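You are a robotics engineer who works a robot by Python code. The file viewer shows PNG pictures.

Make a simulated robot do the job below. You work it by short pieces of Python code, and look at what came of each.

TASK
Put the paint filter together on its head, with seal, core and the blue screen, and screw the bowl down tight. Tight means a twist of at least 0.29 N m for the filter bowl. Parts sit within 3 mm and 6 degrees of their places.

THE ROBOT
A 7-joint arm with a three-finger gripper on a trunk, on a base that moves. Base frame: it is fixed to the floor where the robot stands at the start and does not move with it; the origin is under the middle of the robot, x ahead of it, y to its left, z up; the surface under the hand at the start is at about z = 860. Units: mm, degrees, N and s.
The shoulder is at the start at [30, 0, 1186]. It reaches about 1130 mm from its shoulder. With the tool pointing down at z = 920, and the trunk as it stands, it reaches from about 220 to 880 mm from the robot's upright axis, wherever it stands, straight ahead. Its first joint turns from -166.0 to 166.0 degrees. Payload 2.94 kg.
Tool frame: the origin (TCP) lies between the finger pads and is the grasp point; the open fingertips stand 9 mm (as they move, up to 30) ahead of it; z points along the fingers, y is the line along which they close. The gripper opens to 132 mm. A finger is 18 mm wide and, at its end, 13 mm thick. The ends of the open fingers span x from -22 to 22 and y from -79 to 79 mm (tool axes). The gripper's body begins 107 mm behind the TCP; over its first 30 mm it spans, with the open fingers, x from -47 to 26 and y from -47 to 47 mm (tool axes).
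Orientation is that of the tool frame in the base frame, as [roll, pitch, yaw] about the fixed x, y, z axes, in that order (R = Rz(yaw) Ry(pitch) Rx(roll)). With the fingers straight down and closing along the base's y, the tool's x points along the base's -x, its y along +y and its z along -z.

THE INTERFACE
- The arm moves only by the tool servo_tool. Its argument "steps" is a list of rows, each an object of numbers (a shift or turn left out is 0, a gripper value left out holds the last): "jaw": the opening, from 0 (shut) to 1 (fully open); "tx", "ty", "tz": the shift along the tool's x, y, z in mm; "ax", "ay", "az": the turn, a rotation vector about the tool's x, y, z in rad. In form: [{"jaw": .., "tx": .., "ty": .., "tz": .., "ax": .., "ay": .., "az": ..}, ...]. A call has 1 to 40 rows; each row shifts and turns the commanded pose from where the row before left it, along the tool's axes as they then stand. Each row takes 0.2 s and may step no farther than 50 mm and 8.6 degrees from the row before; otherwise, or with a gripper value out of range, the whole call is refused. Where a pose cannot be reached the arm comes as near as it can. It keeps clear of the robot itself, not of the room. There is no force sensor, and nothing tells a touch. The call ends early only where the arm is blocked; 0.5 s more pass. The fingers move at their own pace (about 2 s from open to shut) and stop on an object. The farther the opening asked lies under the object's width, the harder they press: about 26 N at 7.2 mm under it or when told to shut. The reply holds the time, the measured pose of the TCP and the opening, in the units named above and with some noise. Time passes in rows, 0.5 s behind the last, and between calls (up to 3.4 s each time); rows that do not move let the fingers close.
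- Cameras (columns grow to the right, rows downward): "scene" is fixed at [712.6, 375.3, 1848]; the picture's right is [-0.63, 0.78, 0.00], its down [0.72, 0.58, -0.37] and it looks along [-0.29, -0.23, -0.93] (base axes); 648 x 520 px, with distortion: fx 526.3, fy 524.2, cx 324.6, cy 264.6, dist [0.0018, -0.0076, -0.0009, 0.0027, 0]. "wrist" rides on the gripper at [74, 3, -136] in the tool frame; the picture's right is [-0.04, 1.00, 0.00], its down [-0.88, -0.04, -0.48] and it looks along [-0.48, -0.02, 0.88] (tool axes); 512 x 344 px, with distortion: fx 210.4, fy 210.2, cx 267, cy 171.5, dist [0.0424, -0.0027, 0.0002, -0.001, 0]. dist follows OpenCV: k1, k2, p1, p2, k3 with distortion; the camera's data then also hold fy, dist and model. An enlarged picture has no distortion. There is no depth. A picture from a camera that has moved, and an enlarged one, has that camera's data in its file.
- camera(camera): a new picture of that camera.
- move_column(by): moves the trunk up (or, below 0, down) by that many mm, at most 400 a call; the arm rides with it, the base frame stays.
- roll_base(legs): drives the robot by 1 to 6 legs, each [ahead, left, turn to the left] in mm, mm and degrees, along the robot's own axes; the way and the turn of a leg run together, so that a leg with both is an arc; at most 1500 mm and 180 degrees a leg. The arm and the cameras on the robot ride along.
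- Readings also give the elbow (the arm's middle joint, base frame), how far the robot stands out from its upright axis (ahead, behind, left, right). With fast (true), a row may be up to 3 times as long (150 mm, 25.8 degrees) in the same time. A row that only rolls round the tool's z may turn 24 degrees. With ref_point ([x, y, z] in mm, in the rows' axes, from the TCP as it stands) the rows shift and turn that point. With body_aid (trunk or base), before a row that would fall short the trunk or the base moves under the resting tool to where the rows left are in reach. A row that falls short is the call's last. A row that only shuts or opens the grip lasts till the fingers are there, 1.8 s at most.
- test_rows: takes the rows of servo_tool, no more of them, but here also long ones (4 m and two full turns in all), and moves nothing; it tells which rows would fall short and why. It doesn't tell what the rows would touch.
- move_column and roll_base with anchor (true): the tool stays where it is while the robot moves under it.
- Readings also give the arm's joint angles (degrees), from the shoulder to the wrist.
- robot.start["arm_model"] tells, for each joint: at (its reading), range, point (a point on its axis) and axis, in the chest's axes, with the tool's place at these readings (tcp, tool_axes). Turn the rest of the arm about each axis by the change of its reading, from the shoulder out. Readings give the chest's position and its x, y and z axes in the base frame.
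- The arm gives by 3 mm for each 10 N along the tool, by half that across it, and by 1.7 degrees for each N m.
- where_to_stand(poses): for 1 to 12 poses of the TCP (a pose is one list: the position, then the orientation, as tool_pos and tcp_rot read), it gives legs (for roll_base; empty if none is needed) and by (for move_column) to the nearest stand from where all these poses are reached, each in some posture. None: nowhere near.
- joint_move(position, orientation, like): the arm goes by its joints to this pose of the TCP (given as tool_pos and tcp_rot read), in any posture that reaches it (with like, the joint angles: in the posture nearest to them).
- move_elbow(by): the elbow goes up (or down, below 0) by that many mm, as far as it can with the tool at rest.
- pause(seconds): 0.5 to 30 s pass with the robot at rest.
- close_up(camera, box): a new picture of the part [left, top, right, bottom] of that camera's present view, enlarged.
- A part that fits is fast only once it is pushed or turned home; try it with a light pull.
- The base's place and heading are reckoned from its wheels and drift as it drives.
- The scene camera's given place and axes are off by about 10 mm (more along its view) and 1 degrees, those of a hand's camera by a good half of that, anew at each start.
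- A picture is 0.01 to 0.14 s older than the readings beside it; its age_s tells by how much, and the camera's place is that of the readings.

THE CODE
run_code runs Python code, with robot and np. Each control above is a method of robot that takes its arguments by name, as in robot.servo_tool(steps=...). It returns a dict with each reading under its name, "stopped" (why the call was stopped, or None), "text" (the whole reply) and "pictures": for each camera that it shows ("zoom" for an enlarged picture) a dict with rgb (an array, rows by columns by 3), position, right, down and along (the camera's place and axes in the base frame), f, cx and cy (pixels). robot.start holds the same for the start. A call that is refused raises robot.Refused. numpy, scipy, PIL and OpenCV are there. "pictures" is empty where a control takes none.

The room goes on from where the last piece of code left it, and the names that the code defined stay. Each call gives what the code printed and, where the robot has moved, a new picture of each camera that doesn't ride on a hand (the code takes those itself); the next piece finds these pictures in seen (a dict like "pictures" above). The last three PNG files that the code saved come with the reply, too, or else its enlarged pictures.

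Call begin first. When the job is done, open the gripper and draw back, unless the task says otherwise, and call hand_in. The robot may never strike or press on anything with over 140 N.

Request:
begin()

```text
The code runs in /workdir/runs/start0.
time_s: 0.0
tool_pos: [490.7, 227.6, 1143.9]
tcp_rot: [-179.9, -0.1, -180.0]
grip_width: 132.0
joint angles: [-26.1, 4.2, 17.6, 100.7, 0.0, 57.3, 26.1]
elbow: [154.1, 60.1, 1603.0]
trunk travel left (down, up): [-250.0, 290.0]
robot x, y, heading: [1.0, 0.8, -0.3]
stands out: [554.0, 270.0, 315.0, 270.0]
chest position: [5.0, 4.2, 1183.7]
chest axes: [[1.0, 0.0, -0.0036], [0.0, 1.0, -0.0024], [0.0036, 0.0024, 1.0]]
at 0 s; pictures: scene
```

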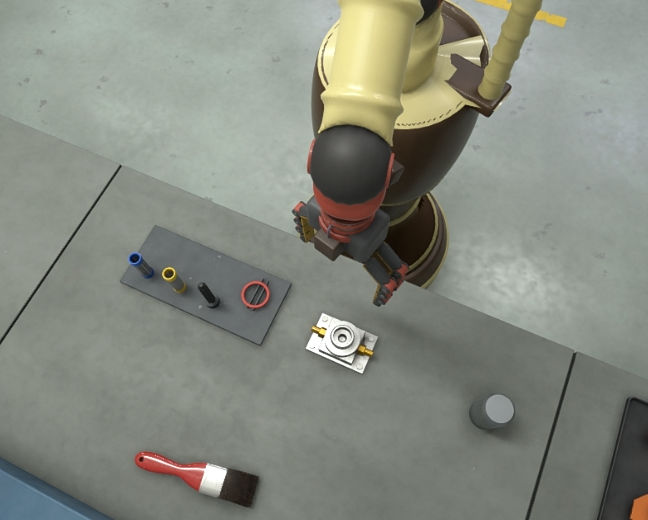

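```python
from PIL import Image
import cv2, json
print(robot.start.keys())
print(robot.start['arm_model'])
def save(p,name):
    Image.fromarray(np.asarray(p['rgb']).astype(np.uint8)).save(name)
r=robot.close_up(camera='scene',box=[110,210,310,360]); print(r['text']); save(r['pictures']['zoom'],'a.png')
print({k:v for k,v in r['pictures']['zoom'].items() if k!='rgb'})
r=robot.close_up(camera='scene',box=[290,300,398,387]); save(r['pictures']['zoom'],'b.png')
r=robot.camera(camera='wrist'); save(r['pictures']['wrist'],'c.png')
print({k:v for k,v in r['pictures']['wrist'].items() if k!='rgb'})
```

```text
dict_keys(['stopped', 'text', 'time_s', 'tool_pos', 'tcp_rot', 'grip_width', 'joint angles', 'elbow', 'trunk travel left (down, up)', 'robot x, y, heading', 'stands out', 'chest position', 'chest axes', 'pictures', 'arm_model'])
{'at': [-26.09, 4.22, 17.64, 100.66, 0.01, 57.3, 26.08], 'range': [[-164.0, 164.0], [-84.0, 118.0], [-26.0, 95.0], [2.0, 147.0], [-164.0, 164.0], [-115.0, 115.0], [-172.0, 172.0]], 'point': [[26.4, -2.5, -176.8], [25.8, -2.9, 1.2], [39.8, 3.8, 224.2], [148.5, 56.9, 416.8], [268.7, 115.8, 381.4], [481.8, 220.2, 231.5], [482.3, 220.5, 161.5]], 'axis': [[0.0036, 0.0024, -1.0], [-0.4397, 0.8981, 0.0006], [-0.4397, 0.8981, 0.0006], [-0.4397, 0.8981, 0.0006], [0.7592, 0.3721, -0.5341], [-0.4397, 0.8982, 0.0008], [0.0062, 0.0039, -1.0]], 'slides': [False, False, False, False, False, False, False], 'tcp': [483.5, 221.3, -36.5], 'tool_axes': [[-1.0, -0.0001, -0.0062], [-0.0001, 1.0, 0.0039], [0.0062, 0.0039, -1.0]]}
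3.23 times; it has an f, cx and cy of its own
{'position': array([ 712.6,  375.3, 1848. ]), 'right': array([-0.6286,  0.7778,  0.    ]), 'down': array([ 0.7233,  0.5846, -0.3675]), 'along': array([-0.2858, -0.231 , -0.93  ]), 'f': 1698.8, 'cx': 695.2, 'cy': 193.1, 'age_s': 0.053}
{'position': array([ 418.3,  229.9, 1278.7]), 'right': array([ 0.0431,  0.9991, -0.0015]), 'down': array([ 0.8787, -0.0372,  0.4759]), 'along': array([ 0.4754, -0.0218, -0.8794]), 'f': 210.4, 'cx': 267.0, 'cy': 171.5, 'fy': 210.2, 'dist': array([ 0.0424, -0.0027,  0.0002, -0.001 ,  0.    ]), 'model': 'radial', 'age_s': 0.04}
at 0 s; pictures: a.png, b.png, c.png
```

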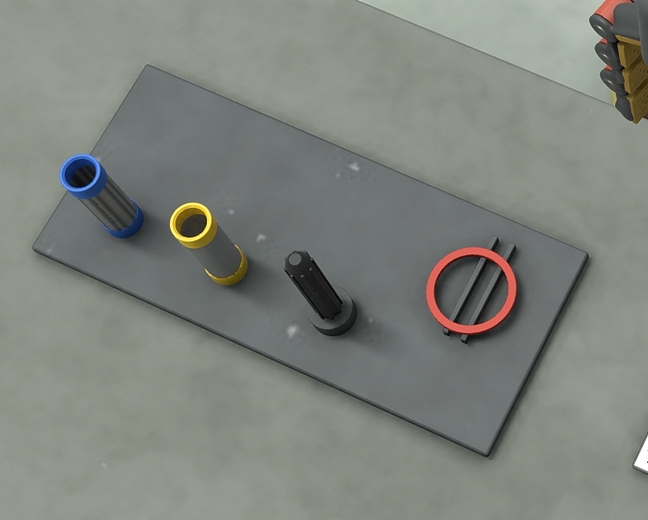

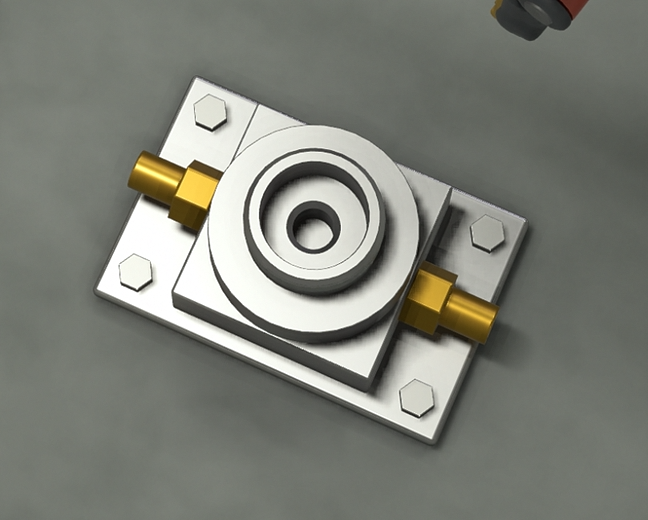

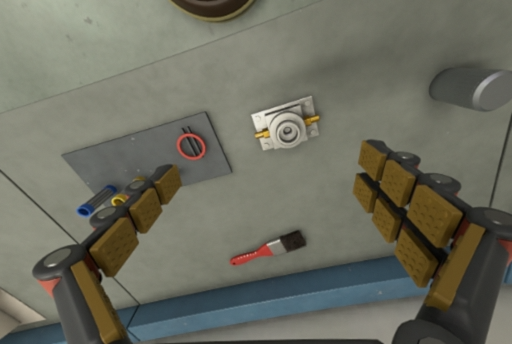

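```python
P={}
def cu(cam,box,name):
    r=robot.close_up(camera=cam,box=[float(b) for b in box]); p=r['pictures']['zoom']; save(p,name); P[name]=p; return p
cu('scene',[440,370,548,457],'a.png')
cu('scene',[120,235,228,322],'b.png')
cu('scene',[190,255,298,342],'c.png')
print(robot.start['text'])
```

```text
time_s: 0.0
tool_pos: [490.7, 227.6, 1143.9]
tcp_rot: [-179.9, -0.1, -180.0]
grip_width: 132.0
joint angles: [-26.1, 4.2, 17.6, 100.7, 0.0, 57.3, 26.1]
elbow: [154.1, 60.1, 1603.0]
trunk travel left (down, up): [-250.0, 290.0]
robot x, y, heading: [1.0, 0.8, -0.3]
stands out: [554.0, 270.0, 315.0, 270.0]
chest position: [5.0, 4.2, 1183.7]
chest axes: [[1.0, 0.0, -0.0036], [0.0, 1.0, -0.0024], [0.0036, 0.0024, 1.0]]
at 0 s; pictures: a.png, b.png, c.png
```

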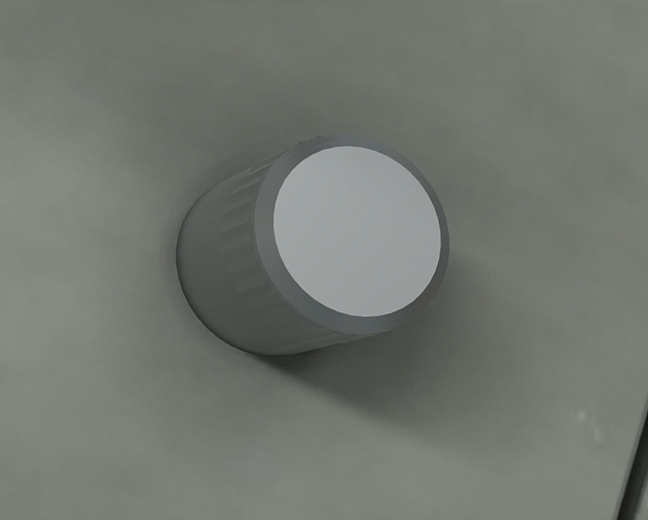

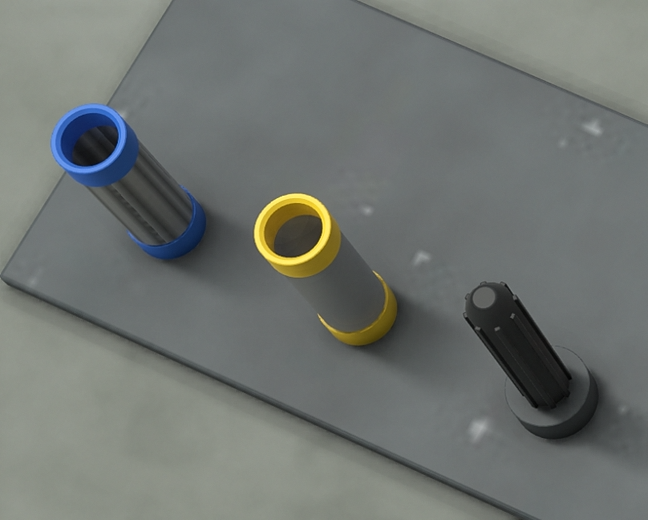

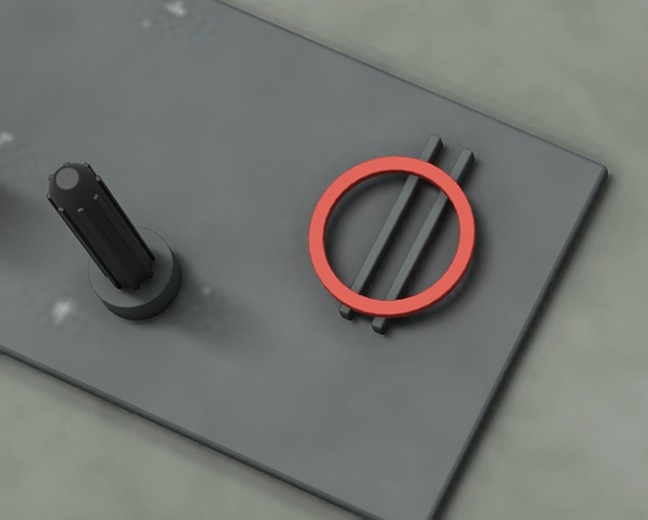

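```python
cu('wrist',[240,90,330,160],'wa.png')
cu('wrist',[60,110,230,230],'wb.png')
cu('wrist',[410,50,512,130],'wc.png')
for k in ['wa.png','wb.png','wc.png']: print({kk:v for kk,v in P[k].items() if kk!='rgb'},P[k]['rgb'].shape)
```

```text
{'position': array([ 418.3,  229.9, 1278.7]), 'right': array([ 0.0431,  0.9991, -0.0015]), 'down': array([ 0.8787, -0.0372,  0.4759]), 'along': array([ 0.4754, -0.0218, -0.8794]), 'f': 1045.2, 'cx': 166.9, 'cy': 402.6, 'age_s': 0.04} (346, 512, 3)
{'position': array([ 418.3,  229.9, 1278.7]), 'right': array([ 0.0431,  0.9991, -0.0015]), 'down': array([ 0.8787, -0.0372,  0.4759]), 'along': array([ 0.4754, -0.0218, -0.8794]), 'f': 608.6, 'cx': 597.3, 'cy': 177.1, 'age_s': 0.04} (346, 512, 3)
{'position': array([ 418.3,  229.9, 1278.7]), 'right': array([ 0.0431,  0.9991, -0.0015]), 'down': array([ 0.8787, -0.0372,  0.4759]), 'along': array([ 0.4754, -0.0218, -0.8794]), 'f': 926.8, 'cx': -566.3, 'cy': 520.5, 'age_s': 0.04} (346, 512, 3)
at 0 s; pictures: wa.png, wb.png, wc.png
```

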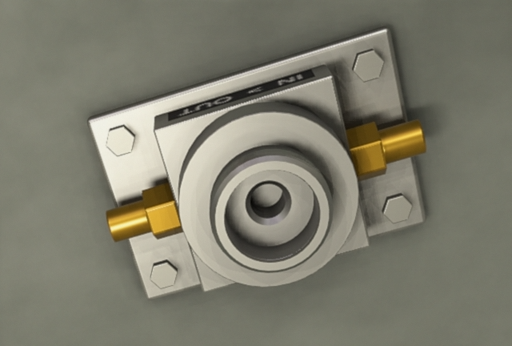

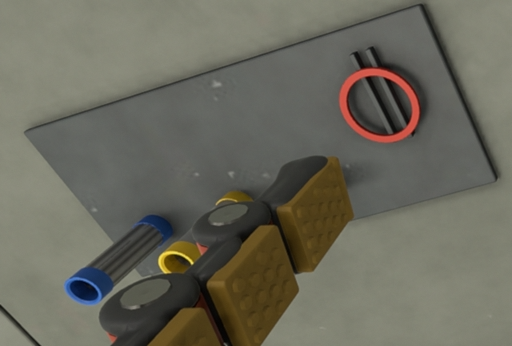

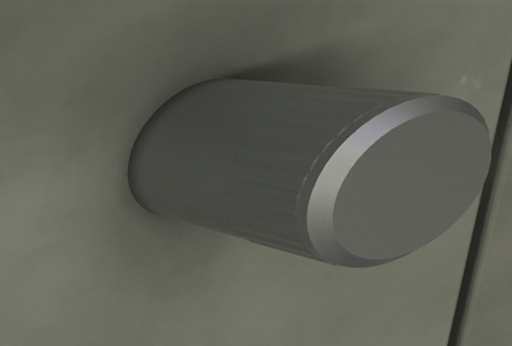

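```python
from scipy.spatial.transform import Rotation as Rot
from scipy.optimize import least_squares
def K(p):
    return np.array([[p['f'],0,p['cx']],[0,p.get('fy',p['f']),p['cy']],[0,0,1.]])
def Rc(p): return np.array([p['right'],p['down'],p['along']],float).T
def ray(p,u,v):
    d=p.get('dist',None)
    if d is not None:
        n=cv2.undistortPoints(np.array([[[u,v]]],float),K(p),np.array(d,float))[0,0]
    else: n=[(u-p['cx'])/p['f'],(v-p['cy'])/p.get('fy',p['f'])]
    w=Rc(p)@np.array([n[0],n[1],1.]); return np.array(p['position'],float),w/np.linalg.norm(w)
def onz(p,u,v,z):
    o,w=ray(p,u,v); return o+w*(z-o[2])/w[2]
def proj(p,X):
    X=np.atleast_2d(X).astype(float); c=(X-np.array(p['position']))@Rc(p)
    d=p.get('dist',None)
    uv,_=cv2.projectPoints(c,np.zeros(3),np.zeros(3),K(p),np.zeros(5) if d is None else np.array(d,float))
    return uv[:,0]
def tri(obs):
    A=np.zeros((3,3));b=np.zeros(3)
    rs=[ray(*o) for o in obs]
    for o,w in rs:
        M=np.eye(3)-np.outer(w,w);A+=M;b+=M@o
    X=np.linalg.solve(A,b)
    return X.round(1),[round(float(np.linalg.norm(np.cross(X-o,w))),1) for o,w in rs]
hs=cu('scene',[290,300,398,387],'hs.png')
print('head top',tri([(hs,315,214),(P['wa.png'],272,215)]))
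print('plate corners',tri([(hs,196,77),(P['wa.png'],89,119)]),tri([(hs,528,219),(P['wa.png'],387,29)]),tri([(hs,435,443),(P['wa.png'],424,220)]),tri([(hs,95,292),(P['wa.png'],148,297)]))
print('seal',tri([(P['c.png'],393,236),(P['wb.png'],380,104)]))
print('blue top',tri([(P['b.png'],89,138),(P['wb.png'],84,290)]))
print('yellow top',tri([(P['b.png'],293,229),(P['wb.png'],178,261)]))
print('bowl top',tri([(P['a.png'],357,231),(P['wc.png'],412,185)]))
print('core base',onz(P['c.png'],135,268,875))
```

```text
head top (array([524. , 260. , 959.6]), [2.0, 2.0])
plate corners (array([502.8, 199.5, 913.4]), [0.8, 0.8]) (array([475.7, 303.9, 911.9]), [4.0, 4.0]) (array([545.8, 322.8, 904.3]), [3.7, 3.7]) (array([573.2, 216.5, 905.5]), [1.2, 1.2])
seal (array([554.8,  84. , 918.1]), [1.7, 1.7])
blue top (array([ 651.2, -112.7,  972.5]), [3.8, 3.8])
yellow top (array([632.6, -44.8, 970.9]), [3.3, 3.3])
bowl top (array([470.5, 529.2, 982.6]), [6.4, 6.4])
core base [608.17333762  10.53378123 875.        ]
at 0 s; pictures: hs.png
```

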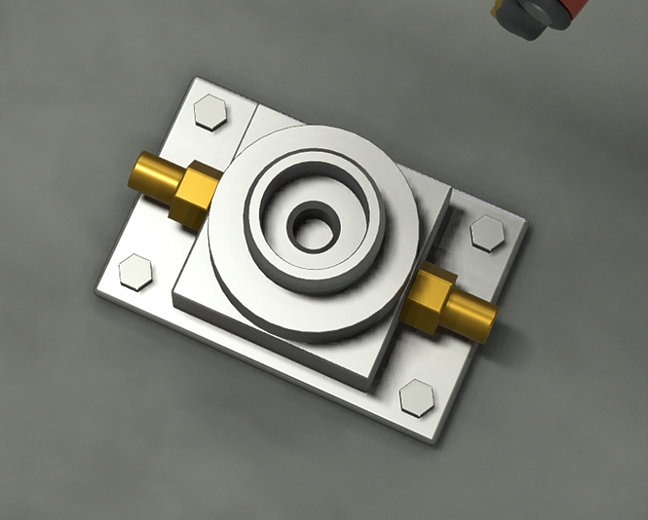

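```python
R0=np.diag([-1.,1,-1])
def Rz(a): return Rot.from_euler('z',a,degrees=True).as_matrix()
def Rdown(yaw=0,tilt=0):
    # tilt about the tool's y
    return Rz(yaw)@R0@Rot.from_euler('y',tilt,degrees=True).as_matrix()
def pose(r): return np.array(r['tool_pos'],float),Rot.from_euler('xyz',r['tcp_rot'],degrees=True).as_matrix()
S={'last':robot.start}
S['p'],S['R']=pose(robot.start)
def rows_to(p0,Ra,p1,Rb,step=40,astep=7.5,jaw=None):
    rv=Rot.from_matrix(Ra.T@Rb).as_rotvec()
    n=int(max(1,np.ceil(np.linalg.norm(p1-p0)/step),np.ceil(np.degrees(np.linalg.norm(rv))/astep)))
    rows=[];Rc_=Ra.copy();d=(p1-p0)/n;dR=Rot.from_rotvec(rv/n).as_matrix()
    for i in range(n):
        t=Rc_.T@d
        row=dict(tx=float(t[0]),ty=float(t[1]),tz=float(t[2]),ax=float(rv[0]/n),ay=float(rv[1]/n),az=float(rv[2]/n))
        if jaw is not None: row['jaw']=float(jaw)
        rows.append(row);Rc_=Rc_@dR
    return rows
def show(r):
    print('t',r['time_s'],'pos',r['tool_pos'],'rot',r['tcp_rot'],'w',r['grip_width'],'q',r['joint angles'],'STOP '+str(r['stopped']) if r['stopped'] else '')
def go(p,R=None,step=40,astep=7.5,jaw=None,v=True):
    p=np.array(p,float);R=S['R'] if R is None else R
    rows=rows_to(S['p'],S['R'],p,R,step,astep,jaw)
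    for i in range(0,len(rows),40):
        r=robot.servo_tool(steps=rows[i:i+40])
        if r['stopped']: break
    S['last']=r
    if r['stopped']:
        print(r['text']); S['p'],S['R']=pose(r)
    else: S['p'],S['R']=p,R
    if v: show(r)
    return r
r=go([490,200,1120],Rdown(0))
print(r['text']); print(r['pictures'].keys())
for i in range(4):
    r=robot.camera(camera='wrist'); print(r['text'][:200]); print(r['pictures']['wrist']['position'],r['pictures']['wrist']['along'])
save(r['pictures']['wrist'],'a.png')
```

```text
t 1.7 pos [490.7, 198.0, 1120.7] rot [-179.9, -0.1, -180.0] w 132.0 q [-23.2, 3.3, 19.4, 103.3, 0.0, 53.9, 23.2] 
time_s: 1.7
tool_pos: [490.7, 198.0, 1120.7]
tcp_rot: [-179.9, -0.1, -180.0]
grip_width: 132.0
joint angles: [-23.2, 3.3, 19.4, 103.3, 0.0, 53.9, 23.2]
elbow: [157.4, 52.3, 1600.2]
joints allow a turn about the tool's z of: [150.0, -190.0]
trunk travel left (down, up): [-250.0, 290.0]
robot x, y, heading: [1.0, 0.8, -0.3]
stands out: [553.0, 270.0, 286.0, 270.0]
chest position: [4.9, 3.9, 1183.8]
chest axes: [[1.0, 0.0, -0.0035], [0.0, 1.0, -0.0022], [0.0035, 0.0022, 1.0]]
dict_keys([])
taken
[ 417.   201.9 1255.1] [ 0.4741 -0.0223 -0.8802]
taken
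[ 417.   201.9 1255.1] [ 0.4741 -0.0223 -0.8802]
taken
[ 417.   201.9 1255.1] [ 0.4741 -0.0223 -0.8802]
taken
[ 417.   201.9 1255.1] [ 0.4741 -0.0223 -0.8802]
at 2 s; pictures: scene, a.png
```

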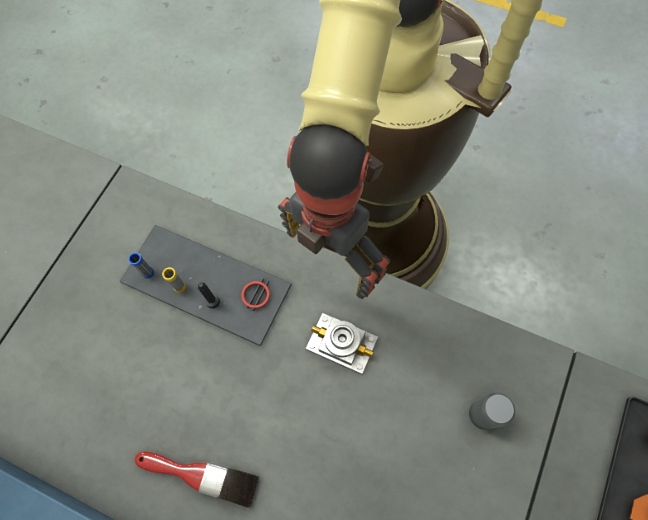

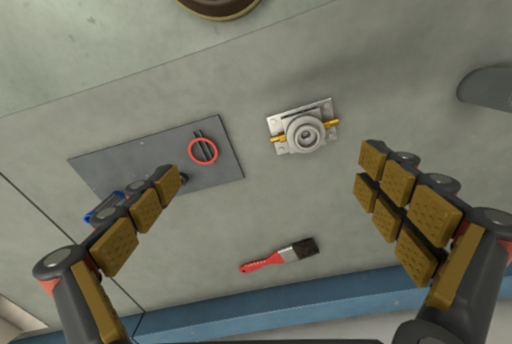

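```python
for i in range(5):
    r=robot.pause(seconds=0.5); show(r)
    c=robot.camera(camera='wrist'); p=c['pictures']['wrist']; print('   ',p['position'],p['right'],p['along'],[k for k in c.keys()])
    pp,RR=pose(r); print('   cam in tool',(RR.T@(p['position']-pp)).round(1))
```

```text
t 2.2 pos [490.9, 198.2, 1120.6] rot [-179.9, -0.1, -180.0] w 132.0 q [-23.2, 3.4, 19.3, 103.2, 0.0, 54.0, 23.2] 
    [ 417.3  202.2 1255. ] [ 0.0424  0.9991 -0.0028] [ 0.4737 -0.0226 -0.8804] ['stopped', 'text', 'taken', 'pictures']
   cam in tool [  73.8    3.8 -134.3]
t 2.7 pos [490.9, 198.2, 1120.6] rot [-179.9, -0.1, -180.0] w 132.0 q [-23.2, 3.4, 19.3, 103.2, 0.0, 54.0, 23.2] 
    [ 417.3  202.2 1255. ] [ 0.0424  0.9991 -0.0027] [ 0.4737 -0.0226 -0.8804] ['stopped', 'text', 'taken', 'pictures']
   cam in tool [  73.8    3.8 -134.3]
t 3.2 pos [490.9, 198.2, 1120.6] rot [-179.9, -0.1, -180.0] w 132.0 q [-23.2, 3.4, 19.3, 103.2, 0.0, 54.0, 23.2] 
    [ 417.3  202.2 1255. ] [ 0.0424  0.9991 -0.0027] [ 0.4737 -0.0225 -0.8804] ['stopped', 'text', 'taken', 'pictures']
   cam in tool [  73.8    3.8 -134.3]
t 3.8 pos [490.9, 198.2, 1120.6] rot [-179.9, -0.1, -180.0] w 132.0 q [-23.2, 3.4, 19.3, 103.2, 0.0, 54.0, 23.2] 
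    [ 417.3  202.2 1255. ] [ 0.0424  0.9991 -0.0027] [ 0.4737 -0.0225 -0.8804] ['stopped', 'text', 'taken', 'pictures']
   cam in tool [  73.8    3.8 -134.3]
t 4.3 pos [490.9, 198.2, 1120.6] rot [-179.9, -0.1, -180.0] w 132.0 q [-23.2, 3.4, 19.3, 103.2, 0.0, 54.0, 23.2] 
    [ 417.3  202.2 1255. ] [ 0.0424  0.9991 -0.0027] [ 0.4737 -0.0225 -0.8804] ['stopped', 'text', 'taken', 'pictures']
   cam in tool [  73.8    3.8 -134.3]
at 4 s; pictures: scene
```

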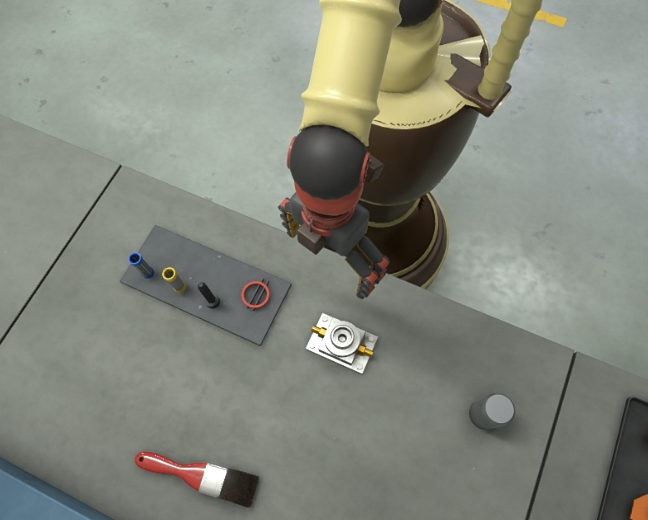

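```python
V=[]
def look(X,half=45,cam='wrist',full=None):
    # enlarged picture round the 3D point X, half = half-height in mm
    if full is None: full=robot.camera(camera=cam)['pictures'][cam]
    uv=proj(full,X)[0]; c=(np.array(X)-full['position'])@Rc(full)
    H,W=full['rgb'].shape[:2]
    hh=max(full['f']*half/c[2],H/12); hw=hh*W/H
    u=np.clip(uv[0],hw,W-hw); v=np.clip(uv[1],hh,H-hh)
    return robot.close_up(camera=cam,box=[float(u-hw),float(v-hh),float(u+hw),float(v+hh)])['pictures']['zoom']
def mont(ps,name,cols=2):
    ims=[np.asarray(p['rgb'] if isinstance(p,dict) else p).astype(np.uint8) for p in ps]
    h=max(i.shape[0] for i in ims);w=max(i.shape[1] for i in ims)
    rows=(len(ims)+cols-1)//cols
    M=np.zeros((rows*h,cols*w,3),np.uint8)
    for k,i in enumerate(ims): M[k//cols*h:k//cols*h+i.shape[0],k%cols*w:k%cols*w+i.shape[1]]=i
    Image.fromarray(M).save(name)
head0=np.array([535,260,900.]); seal0=np.array([565,80,875.])
def view(p,R,targets=('head','seal')):
    r=go(p,R); r=robot.pause(seconds=0.5)
    full=robot.camera(camera='wrist')['pictures']['wrist']
    d=dict(r=r,full=full,cmd=(S['p'].copy(),S['R'].copy()))
    if 'head' in targets: d['head']=look(head0,65,full=full)
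    if 'seal' in targets: d['seal']=look(seal0,45,full=full)
    V.append(d); return d
view([520,200,1060],Rdown(0))
view([540,260,1030],Rdown(0))
view([540,100,1040],Rdown(0))
mont([V[0]['full'],V[0]['head'],V[0]['seal'],V[1]['full'],V[1]['head'],V[1]['seal'],V[2]['full'],V[2]['head'],V[2]['seal']],'a.png',3)
```

```text
t 5.1 pos [521.6, 197.4, 1059.4] rot [179.9, 0.0, 180.0] w 132.0 q [-21.7, 9.3, 22.0, 100.6, 0.2, 47.8, 21.6] 
t 6.4 pos [542.3, 258.9, 1031.0] rot [-179.8, 0.1, 179.9] w 132.0 q [-26.8, 16.2, 22.0, 94.2, -0.1, 47.3, 26.8] 
t 8.4 pos [541.4, 103.2, 1040.8] rot [179.9, 0.1, -179.9] w 132.0 q [-11.2, 9.0, 23.8, 101.6, 0.3, 45.2, 10.9]
at 9 s; pictures: scene, a.png
```

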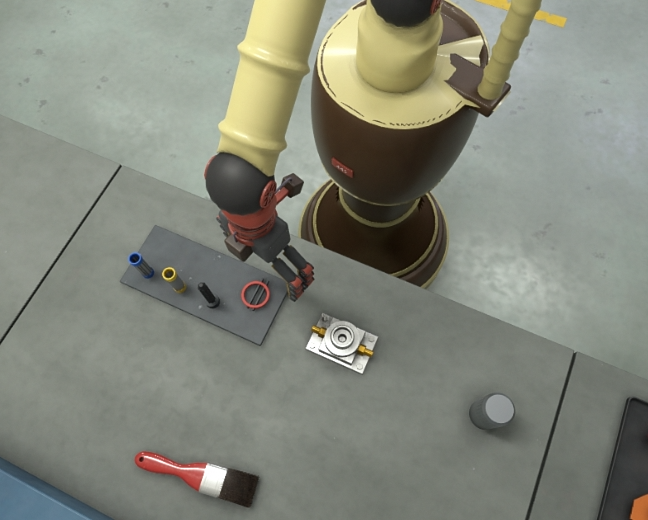

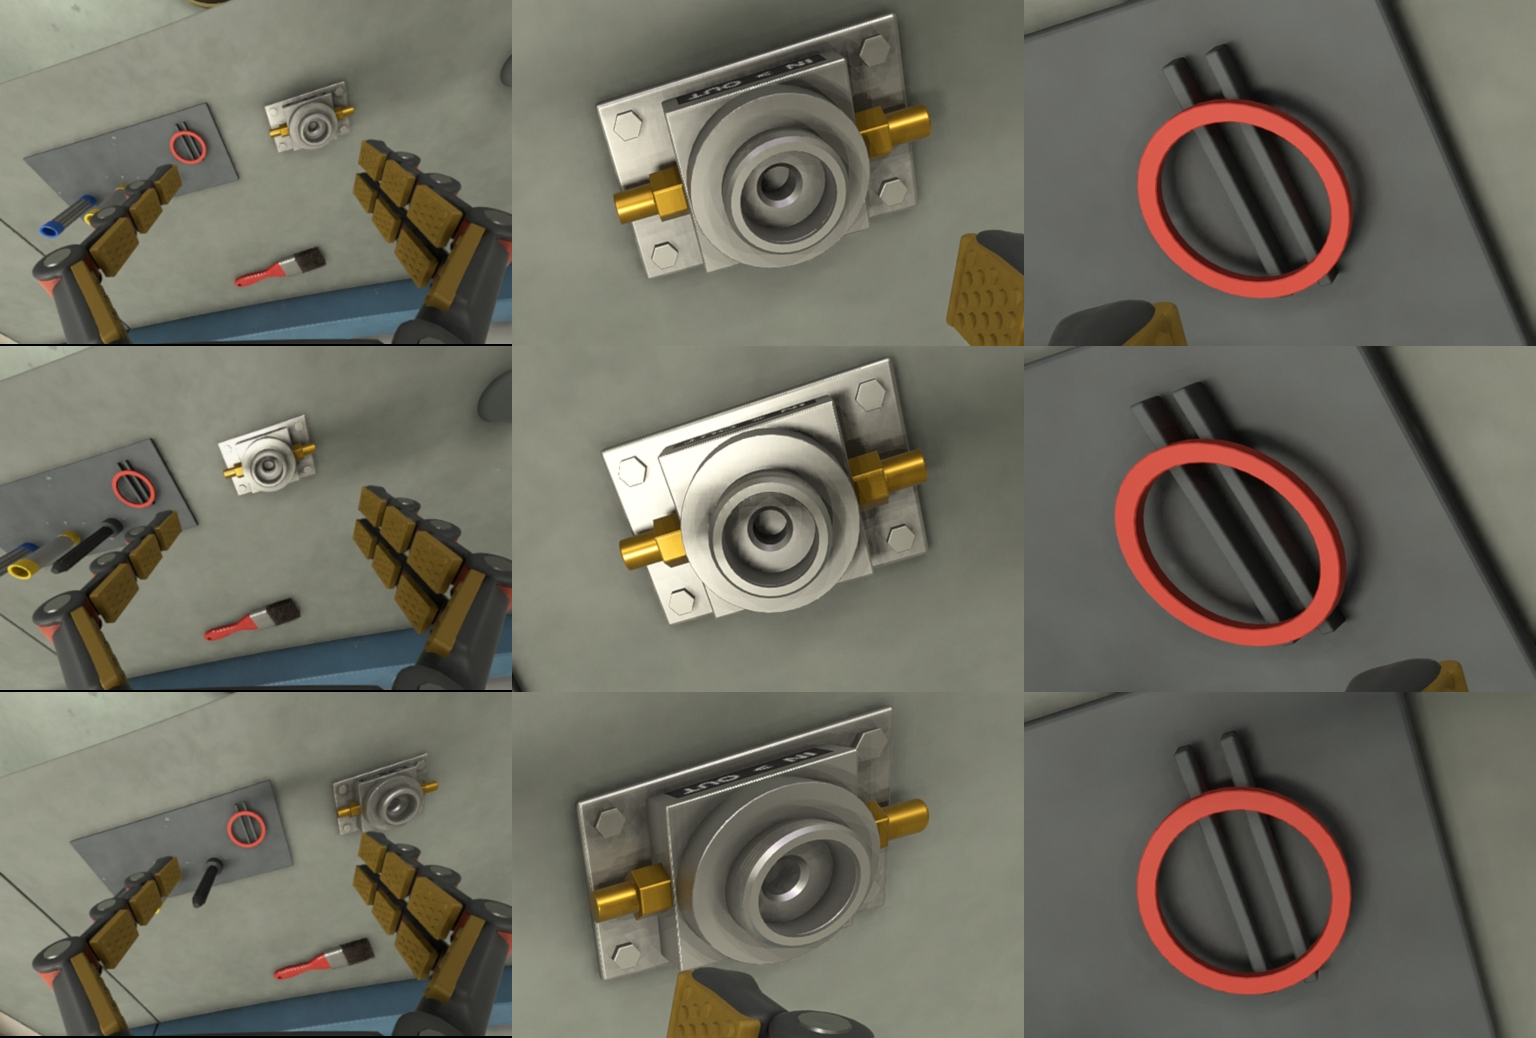

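```python
view([540,200,1050],Rdown(45))
view([560,200,1050],Rdown(90))
view([530,180,1050],Rdown(-45))
view([540,160,1050],Rdown(-90))
view([490,170,1050],Rdown(0,-20))
view([600,170,1050],Rdown(0,20))
mont(sum([[v['full'],v['head'],v['seal']] for v in V[3:6]],[]),'a.png',3)
mont(sum([[v['full'],v['head'],v['seal']] for v in V[6:9]],[]),'b.png',3)
```

```text
t 11.0 pos [541.0, 197.5, 1051.2] rot [-180.0, -0.1, -135.0] w 132.0 q [-21.2, 11.7, 22.6, 97.4, 0.1, 48.2, -23.9] 
t 13.0 pos [561.0, 199.1, 1051.2] rot [179.7, -0.3, -89.9] w 132.0 q [-20.5, 14.1, 22.1, 94.3, -0.2, 49.4, -69.5] 
t 17.5 pos [529.1, 177.8, 1052.7] rot [-179.9, -0.1, 135.1] w 132.0 q [-19.5, 9.1, 24.1, 99.1, 0.1, 47.5, 64.4] 
t 19.6 pos [539.9, 158.5, 1050.8] rot [-179.8, -0.1, 90.0] w 132.0 q [-17.2, 9.4, 24.3, 98.7, 0.3, 47.6, 107.1] 
t 23.0 pos [488.4, 168.6, 1051.7] rot [-180.0, 20.1, -179.8] w 132.0 q [-24.5, -5.2, 29.0, 117.2, -22.4, 22.0, 43.9] 
t 25.8 pos [601.1, 169.1, 1049.7] rot [-180.0, -20.0, -179.9] w 132.0 q [-14.2, 33.0, 12.8, 78.3, 5.0, 75.1, 11.9]
at 26 s; pictures: scene, a.png, b.png
```

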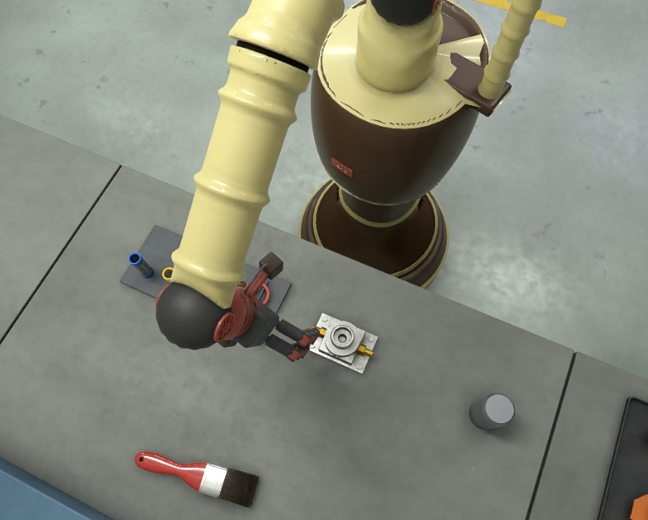

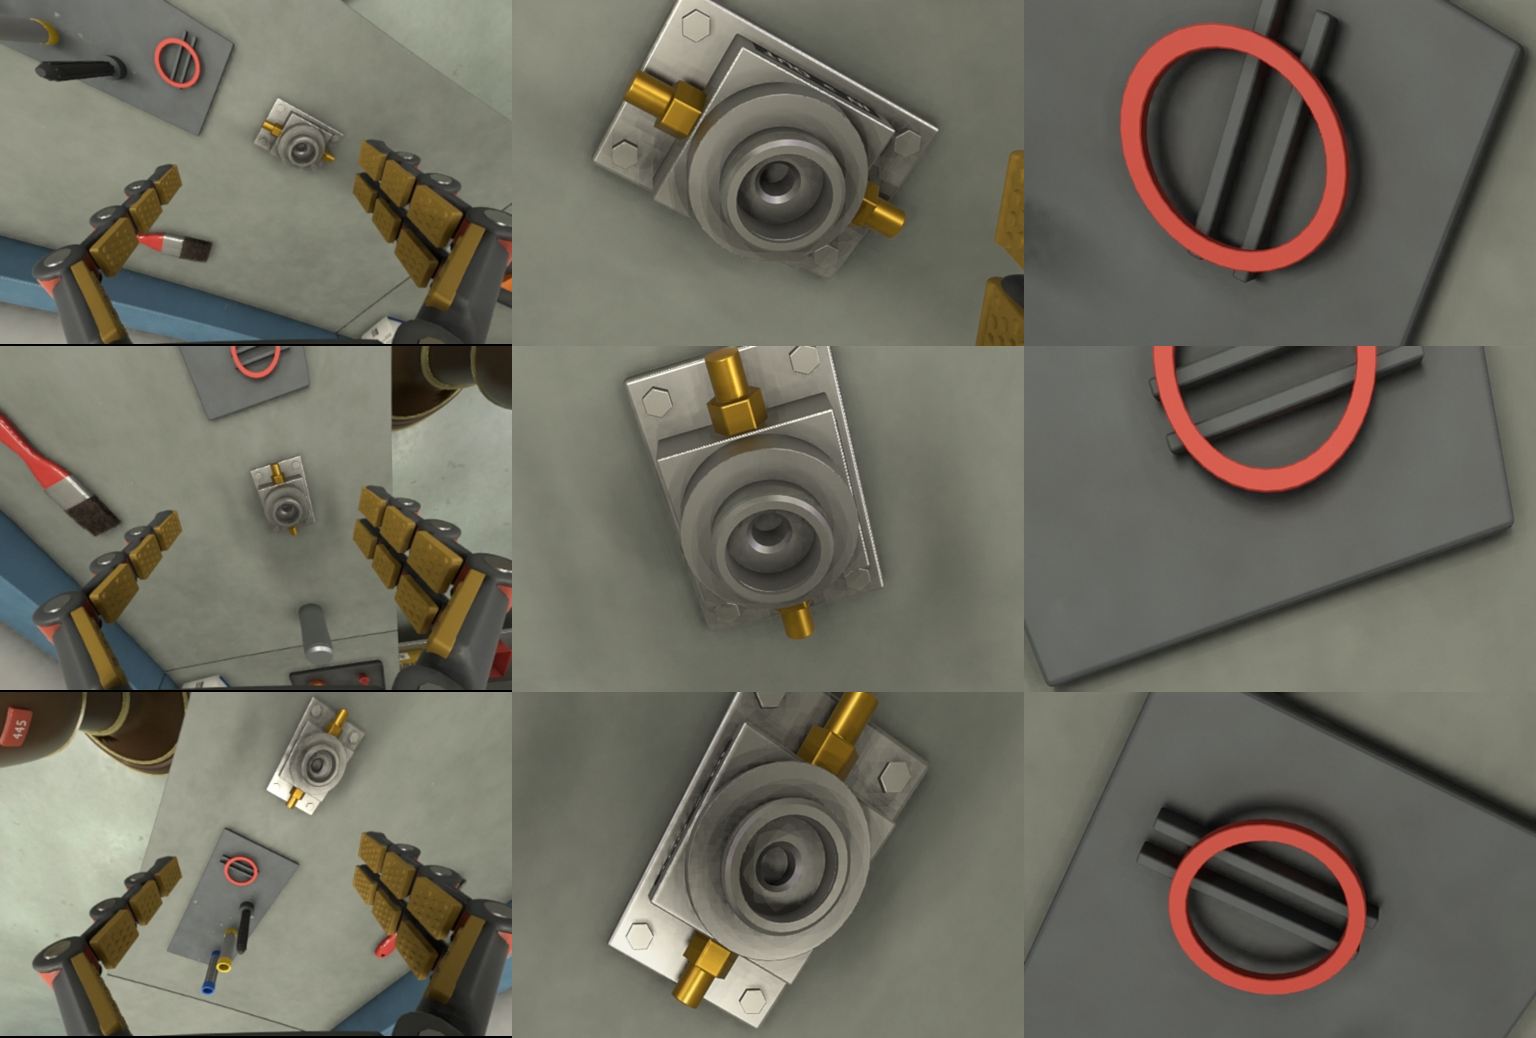

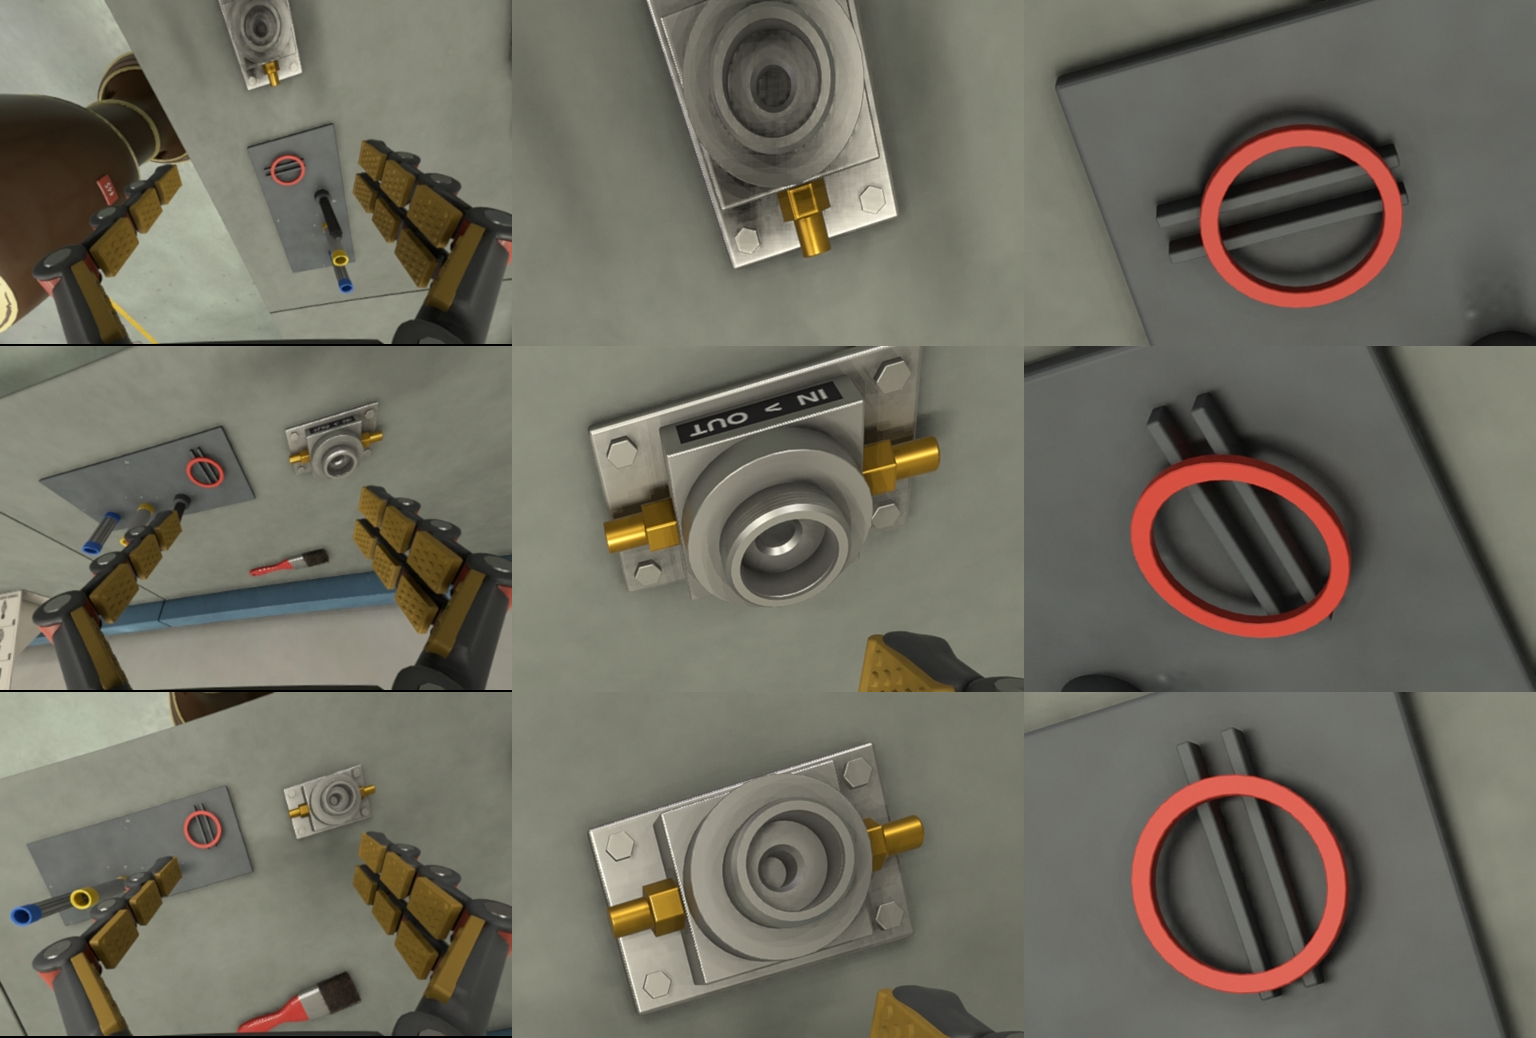

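```python
bolts={0:dict(A=(115,126),B=(363,50),C=(381,191),D=(152,255)),
1:dict(A=(120,125),B=(359,49),C=(389,192),D=(169,255)),
2:dict(A=(97,130),B=(361,51),D=(114,263)),
3:dict(A=(184,25),B=(395,143),D=(112,154)),
4:dict(D=(145,56),A=(292,14),B=(346,233)),
5:dict(A=(127,244),D=(241,309),C=(382,84)),
6:dict(A=(235,240),D=(360,200)),
7:dict(A=(110,106),B=(379,29),C=(374,170),D=(136,227)),
8:dict(A=(108,154),B=(346,80),C=(377,223),D=(145,292))}
from scipy import ndimage as ndi
def redtop(p,frac=0.88):
    im=p['rgb'].astype(float); red=(im[...,0]-im[...,1]>50)&(im[...,0]>1.6*im[...,1])&(im[...,1]<1.35*im[...,2]+10)
    lv=np.percentile(im[...,0][red],70)
    m=red&(im[...,0]>frac*lv)
    m=ndi.binary_opening(m,iterations=2)
    lab,n=ndi.label(m); m=lab==(1+np.argmax(ndi.sum(m,lab,range(1,n+1))))
    cs,_=cv2.findContours(m.astype(np.uint8),cv2.RETR_LIST,cv2.CHAIN_APPROX_NONE)
    cs=sorted(cs,key=len,reverse=True)[:2]
    return [c[:,0].astype(float) for c in cs]
ring={}
for i,v in enumerate(V):
    if i==4: continue
    ring[i]=[c[::len(c)//24] for c in redtop(v['seal'])]
# nominal mount
ms=[]
for v in V:
    pp,RR=pose(v['r']); ms.append((RR.T@(v['full']['position']-pp),RR.T@Rc(v['full'])))
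    print(ms[-1][0].round(1),Rot.from_matrix(ms[0][1].T@ms[-1][1]).as_rotvec(degrees=True).round(2))
Rm=Rot.from_matrix([m[1] for m in ms]).mean().as_matrix(); tm=np.mean([m[0] for m in ms],0)
print(tm,Rm)
def corr(p,x,src=None):
    q=dict(p)
    if src is None: Rw=Rc(p); pos=np.array(p['position'],float)
    else:
        pp,RR=src; Rw=RR@Rm; pos=pp+RR@tm
    U,_,Vt=np.linalg.svd(Rw); Rw=U@Vt
    q['position']=pos+Rw@x[:3]; Rn=Rw@Rot.from_rotvec(x[3:6],degrees=True).as_matrix()
    q['right'],q['down'],q['along']=Rn.T; return q
def onzs(p,uv,z):
    uv=np.atleast_2d(uv)
    n=np.c_[(uv[:,0]-p['cx'])/p['f'],(uv[:,1]-p['cy'])/p.get('fy',p['f']),np.ones(len(uv))]@Rc(p).T
    return p['position']+n*((z-p['position'][2])/n[:,2])[:,None]
def res(x,mode):
    out=[];B=dict(zip('ABCD',x[6:18].reshape(4,3)));c=x[18:21];rr=x[21:23]
    for i,v in enumerate(V[:9]):
        src={'cam':None,'tool':pose(v['r']),'cmd':v['cmd']}[mode]
        p=corr(v['head'],x,src)
        for k,uv in bolts[i].items():
            d=np.linalg.norm(B[k]-p['position'])
            out+=list((proj(p,B[k])[0]-uv)*d/p['f'])
        if i in ring:
            p=corr(v['seal'],x,src)
            for cc,r_ in zip(ring[i],rr):
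                X=onzs(p,cc,c[2]); out+=list((np.linalg.norm(X[:,:2]-c[:2],axis=1)-r_)*0.4)
    return np.array(out)
x0=np.r_[np.zeros(6),[520,210,870,500,300,870,550,310,870,570,220,870],565,80,875,25,20]
for mode in ['cam','tool','cmd']:
    s=least_squares(res,x0,args=(mode,)); print(mode,np.sqrt(np.mean(s.fun**2)),s.x.round(2))
    if mode=='cam': xc=s.x.copy()
```

```text
[  72.4    4.8 -135.1] [-0. -0.  0.]
[  73.8    2.6 -134.9] [-0.    0.01  0.05]
[  71.7    2.4 -135.1] [-0.15 -0.07 -0.01]
[  74.4    5.5 -136.6] [ 0.12  0.09 -0.05]
[  73.6    2.2 -135.5] [ 0.01  0.15 -0.11]
[  73.1    4.3 -135.3] [-0.01  0.03 -0.1 ]
[  72.9    3.2 -136.4] [ 0.01  0.08 -0.12]
[  70.8    2.8 -135.9] [ 0.03  0.07 -0.09]
[  73.6    3.5 -135. ] [ 0.03  0.04 -0.13]
[  72.8962762     3.48453931 -135.53753035] [[-4.22879392e-02 -8.79145300e-01 -4.74673858e-01]
 [ 9.99105451e-01 -3.71306580e-02 -2.02388798e-02]
 [ 1.67963373e-04 -4.75105100e-01  8.79929040e-01]]
cam 0.3510553954904166 [-8.6000e-01 -5.4000e-01  7.4000e-01  1.5000e-01  0.0000e+00 -2.7000e-01
  5.1996e+02  2.0570e+02  8.7146e+02  4.9518e+02  3.0039e+02  8.7258e+02
  5.5101e+02  3.1476e+02  8.7336e+02  5.7610e+02  2.2019e+02  8.7112e+02
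  5.6885e+02  7.0430e+01  8.8312e+02  2.6950e+01  2.2910e+01]
tool 0.28171404202608047 [ 1.3100e+00 -3.2000e+00  7.4200e+00  2.0000e-01 -5.5000e-01  5.6000e-01
  5.2041e+02  2.0633e+02  8.6746e+02  4.9728e+02  3.0074e+02  8.6848e+02
  5.5282e+02  3.1379e+02  8.6875e+02  5.7620e+02  2.1970e+02  8.6718e+02
  5.6697e+02  7.1070e+01  8.7779e+02  2.6780e+01  2.2760e+01]
cmd 0.6283423179663189 [-3.8000e-01  2.2100e+00 -5.9600e+00  2.4000e-01 -1.0000e-02 -4.2000e-01
  5.1931e+02  2.0734e+02  8.7170e+02  4.9344e+02  3.0427e+02  8.7178e+02
  5.5079e+02  3.1910e+02  8.7347e+02  5.7649e+02  2.2224e+02  8.7125e+02
  5.6970e+02  6.9480e+01  8.8350e+02  2.7500e+01  2.3380e+01]
at 26 s; pictures: none, as the robot has not moved
```

```python
np.set_printoptions(suppress=True,linewidth=160)
def res2(x,mode,sp=0.7,sr=0.1):
    out=[];B=dict(zip('ABCD',x[6:18].reshape(4,3)));c=x[18:21];rr=x[21:23];D=x[23:].reshape(-1,6)
    for i,v in enumerate(V[:9]):
        if mode=='cam':
            RR=Rc(v['full'])@Rm.T; pp=v['full']['position']-RR@tm
        elif mode=='tool': pp,RR=pose(v['r'])
        elif mode=='avg':
            R1=Rc(v['full'])@Rm.T; p1=v['full']['position']-R1@tm; p2,R2=pose(v['r']); pp=(p1+p2)/2; RR=Rot.from_matrix([R1,R2]).mean().as_matrix()
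        else: pp,RR=v['cmd']
        src=(pp+D[i,:3],Rot.from_rotvec(D[i,3:],degrees=True).as_matrix()@RR)
        p=corr(v['head'],x,src)
        for k,uv in bolts[i].items():
            out+=list((proj(p,B[k])[0]-uv)/0.7)
        if i in ring:
            p=corr(v['seal'],x,src)
            for cc,r_ in zip(ring[i],rr):
                X=onzs(p,cc,c[2]); out+=list((np.linalg.norm(X[:,:2]-c[:2],axis=1)-r_)/0.4)
        out+=list(D[i,:3]/sp)+list(D[i,3:]/sr)
    return np.array(out)
for mode in ['cam','tool','avg','cmd']:
    s=least_squares(res2,np.r_[xc,np.zeros(54)],args=(mode,)); print(mode,np.sum(s.fun**2),s.x[:23].round(2))
    print('sd',np.sqrt(np.diag(np.linalg.inv(s.jac.T@s.jac)))[:23].round(2))
    print(s.x[23:].reshape(-1,6).round(2))
```

```text
cam 69.38332078945231 [  0.63  -3.04   1.26  -0.19  -0.23  -0.3  519.87 205.83 870.56 495.14 300.45 871.45 550.88 314.68 872.28 575.95 220.21 870.45 568.73  70.54 882.26  27.
  22.95]
sd [0.87 1.24 2.29 0.14 0.18 0.25 0.4  0.41 1.63 0.72 0.86 1.67 0.76 0.94 1.73 0.49 0.49 1.65 0.69 0.83 1.59 0.17 0.15]
[[-0.74 -0.69  0.65 -0.05  0.03 -0.  ]
 [ 0.    0.5  -0.3   0.02 -0.    0.08]
 [-0.41  0.55  0.2   0.01 -0.   -0.02]
 [ 1.6   0.14 -0.03  0.05 -0.08 -0.02]
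 [-0.51 -0.45 -0.18 -0.03  0.02  0.02]
 [ 0.27 -0.03 -0.16 -0.01 -0.02 -0.06]
 [-0.27 -0.29 -0.12 -0.01  0.02  0.02]
 [ 0.04  0.47 -0.3   0.06  0.08  0.  ]
 [ 0.01 -0.2   0.23 -0.01 -0.01  0.01]]
tool 70.33619863872994 [  1.04  -5.51   6.62  -0.19  -0.37   0.17 520.1  206.32 866.66 496.3  300.65 867.47 551.83 314.32 868.43 575.93 220.14 866.6  567.49  71.52 878.19  26.81
  22.78]
sd [0.87 1.24 2.29 0.14 0.18 0.25 0.4  0.41 1.63 0.72 0.86 1.67 0.76 0.95 1.73 0.5  0.49 1.65 0.69 0.83 1.6  0.17 0.15]
[[-0.11  0.34  0.33  0.03 -0.01 -0.03]
 [-0.21 -0.57 -0.59  0.01  0.01 -0.03]
 [ 0.73 -0.19 -0.15 -0.06 -0.08 -0.09]
 [-0.6   0.45  0.65  0.05  0.05 -0.02]
 [ 0.2  -0.73 -0.22 -0.05 -0.03  0.03]
 [ 0.42  0.58 -0.36  0.03 -0.03 -0.03]
 [-0.85  0.1   0.3   0.    0.05  0.04]
 [ 0.19  0.12  0.39 -0.02  0.05  0.05]
 [ 0.22 -0.11 -0.34  0.03 -0.03  0.06]]
avg 60.51955414719605 [  0.84  -4.27   3.93  -0.19  -0.3   -0.07 519.99 206.08 868.62 495.72 300.55 869.47 551.35 314.5  870.37 575.94 220.17 868.53 568.11  71.03 880.24  26.91
  22.87]
sd [0.87 1.24 2.29 0.14 0.18 0.25 0.4  0.41 1.63 0.72 0.86 1.67 0.76 0.94 1.73 0.49 0.49 1.65 0.69 0.83 1.6  0.17 0.15]
[[-0.43 -0.17  0.49 -0.01  0.01 -0.02]
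 [-0.1  -0.04 -0.45  0.02  0.    0.03]
 [ 0.16  0.18  0.02 -0.03 -0.04 -0.05]
 [ 0.5   0.3   0.31  0.05 -0.02 -0.02]
 [-0.15 -0.59 -0.2  -0.04 -0.    0.02]
 [ 0.35  0.27 -0.26  0.01 -0.02 -0.05]
 [-0.56 -0.09  0.09 -0.    0.04  0.03]
 [ 0.12  0.3   0.05  0.02  0.07  0.02]
 [ 0.12 -0.16 -0.05  0.01 -0.02  0.04]]
cmd 114.79697707992852 [ -0.28  -0.28  -8.01  -0.23  -0.06  -0.45 519.1  207.39 871.18 493.28 304.47 871.95 550.58 319.31 872.71 576.52 222.35 871.21 569.59  68.95 883.57  27.66
  23.5 ]
sd [0.87 1.24 2.28 0.14 0.17 0.25 0.4  0.41 1.63 0.73 0.86 1.67 0.76 0.94 1.73 0.49 0.49 1.65 0.69 0.83 1.59 0.17 0.15]
[[ 0.87 -0.74 -1.19  0.01 -0.05 -0.05]
 [ 1.06  1.74 -0.87  0.16 -0.05  0.  ]
 [ 1.07  1.66  0.56  0.05 -0.11 -0.06]
 [-0.99 -0.26  0.74  0.02  0.07 -0.08]
 [ 0.53 -0.89 -0.28 -0.06 -0.04 -0.01]
 [-0.49 -0.38  1.32 -0.08  0.02  0.1 ]
 [-0.64  0.26  0.12  0.02  0.04  0.04]
 [-0.69 -1.27  0.43 -0.05  0.12 -0.06]
 [-0.71 -0.12 -0.83 -0.01  0.02  0.11]]
at 26 s; pictures: none, as the robot has not moved
```

```python
s=least_squares(res2,np.r_[xc,np.zeros(54)],args=('avg',)); XM=s.x[:6].copy()
def est(r,full):
    R1=Rc(full)@Rm.T; p1=full['position']-R1@tm; p2,R2=pose(r)
    return (p1+p2)/2,Rot.from_matrix([R1,R2]).mean().as_matrix()
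def jaw(w,n=1):
    r=robot.servo_tool(steps=[dict(jaw=float(np.clip(w/132,0,1)))]+[dict(tx=0.)]*n); S['last']=r; show(r); return r
go([520,380,1080],Rdown(0))
F={}
for w in [132,80,54,28,14,0]:
    r=jaw(w,3)
    full=robot.camera(camera='wrist')['pictures']['wrist']
    z=robot.close_up(camera='wrist',box=[147,90,387,251] if w>60 else [197,100,337,194])['pictures']['zoom']
    sc=look([520,380,1090],90,'scene')
    F[w]=dict(r=r,full=full,z=z,sc=sc)
mont([F[w]['full'] for w in F],'a.png',3)
mont([F[w]['z'] for w in F],'b.png',3)
```

```text
t 28.8 pos [520.6, 379.4, 1081.2] rot [179.8, -0.2, -180.0] w 132.0 q [-37.6, 21.0, 16.0, 87.3, 0.4, 55.3, 37.4] 
t 29.6 pos [520.9, 379.6, 1081.0] rot [179.8, -0.2, -180.0] w 132.0 q [-37.6, 21.1, 16.0, 87.3, 0.4, 55.3, 37.4] 
t 31.6 pos [520.9, 379.6, 1081.1] rot [179.9, 0.2, -179.9] w 79.9 q [-37.7, 20.9, 16.1, 87.5, 0.0, 55.0, 37.7] 
t 33.2 pos [520.5, 379.5, 1081.2] rot [179.9, 0.1, -179.9] w 54.0 q [-37.7, 20.9, 16.1, 87.5, 0.0, 55.1, 37.8] 
t 35.0 pos [519.4, 380.3, 1081.3] rot [180.0, 0.1, -179.9] w 28.3 q [-37.7, 21.0, 16.1, 87.3, 0.0, 55.2, 37.8] 
t 36.6 pos [519.1, 380.2, 1081.3] rot [-179.8, 0.0, 180.0] w 14.1 q [-37.8, 21.1, 16.0, 87.3, 0.0, 55.3, 37.8] 
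t 38.2 pos [519.3, 380.1, 1080.2] rot [-179.8, 0.0, 180.0] w 0.0 q [-37.8, 21.1, 16.0, 87.3, -0.1, 55.4, 37.9]
at 38 s; pictures: scene, a.png, b.png
```

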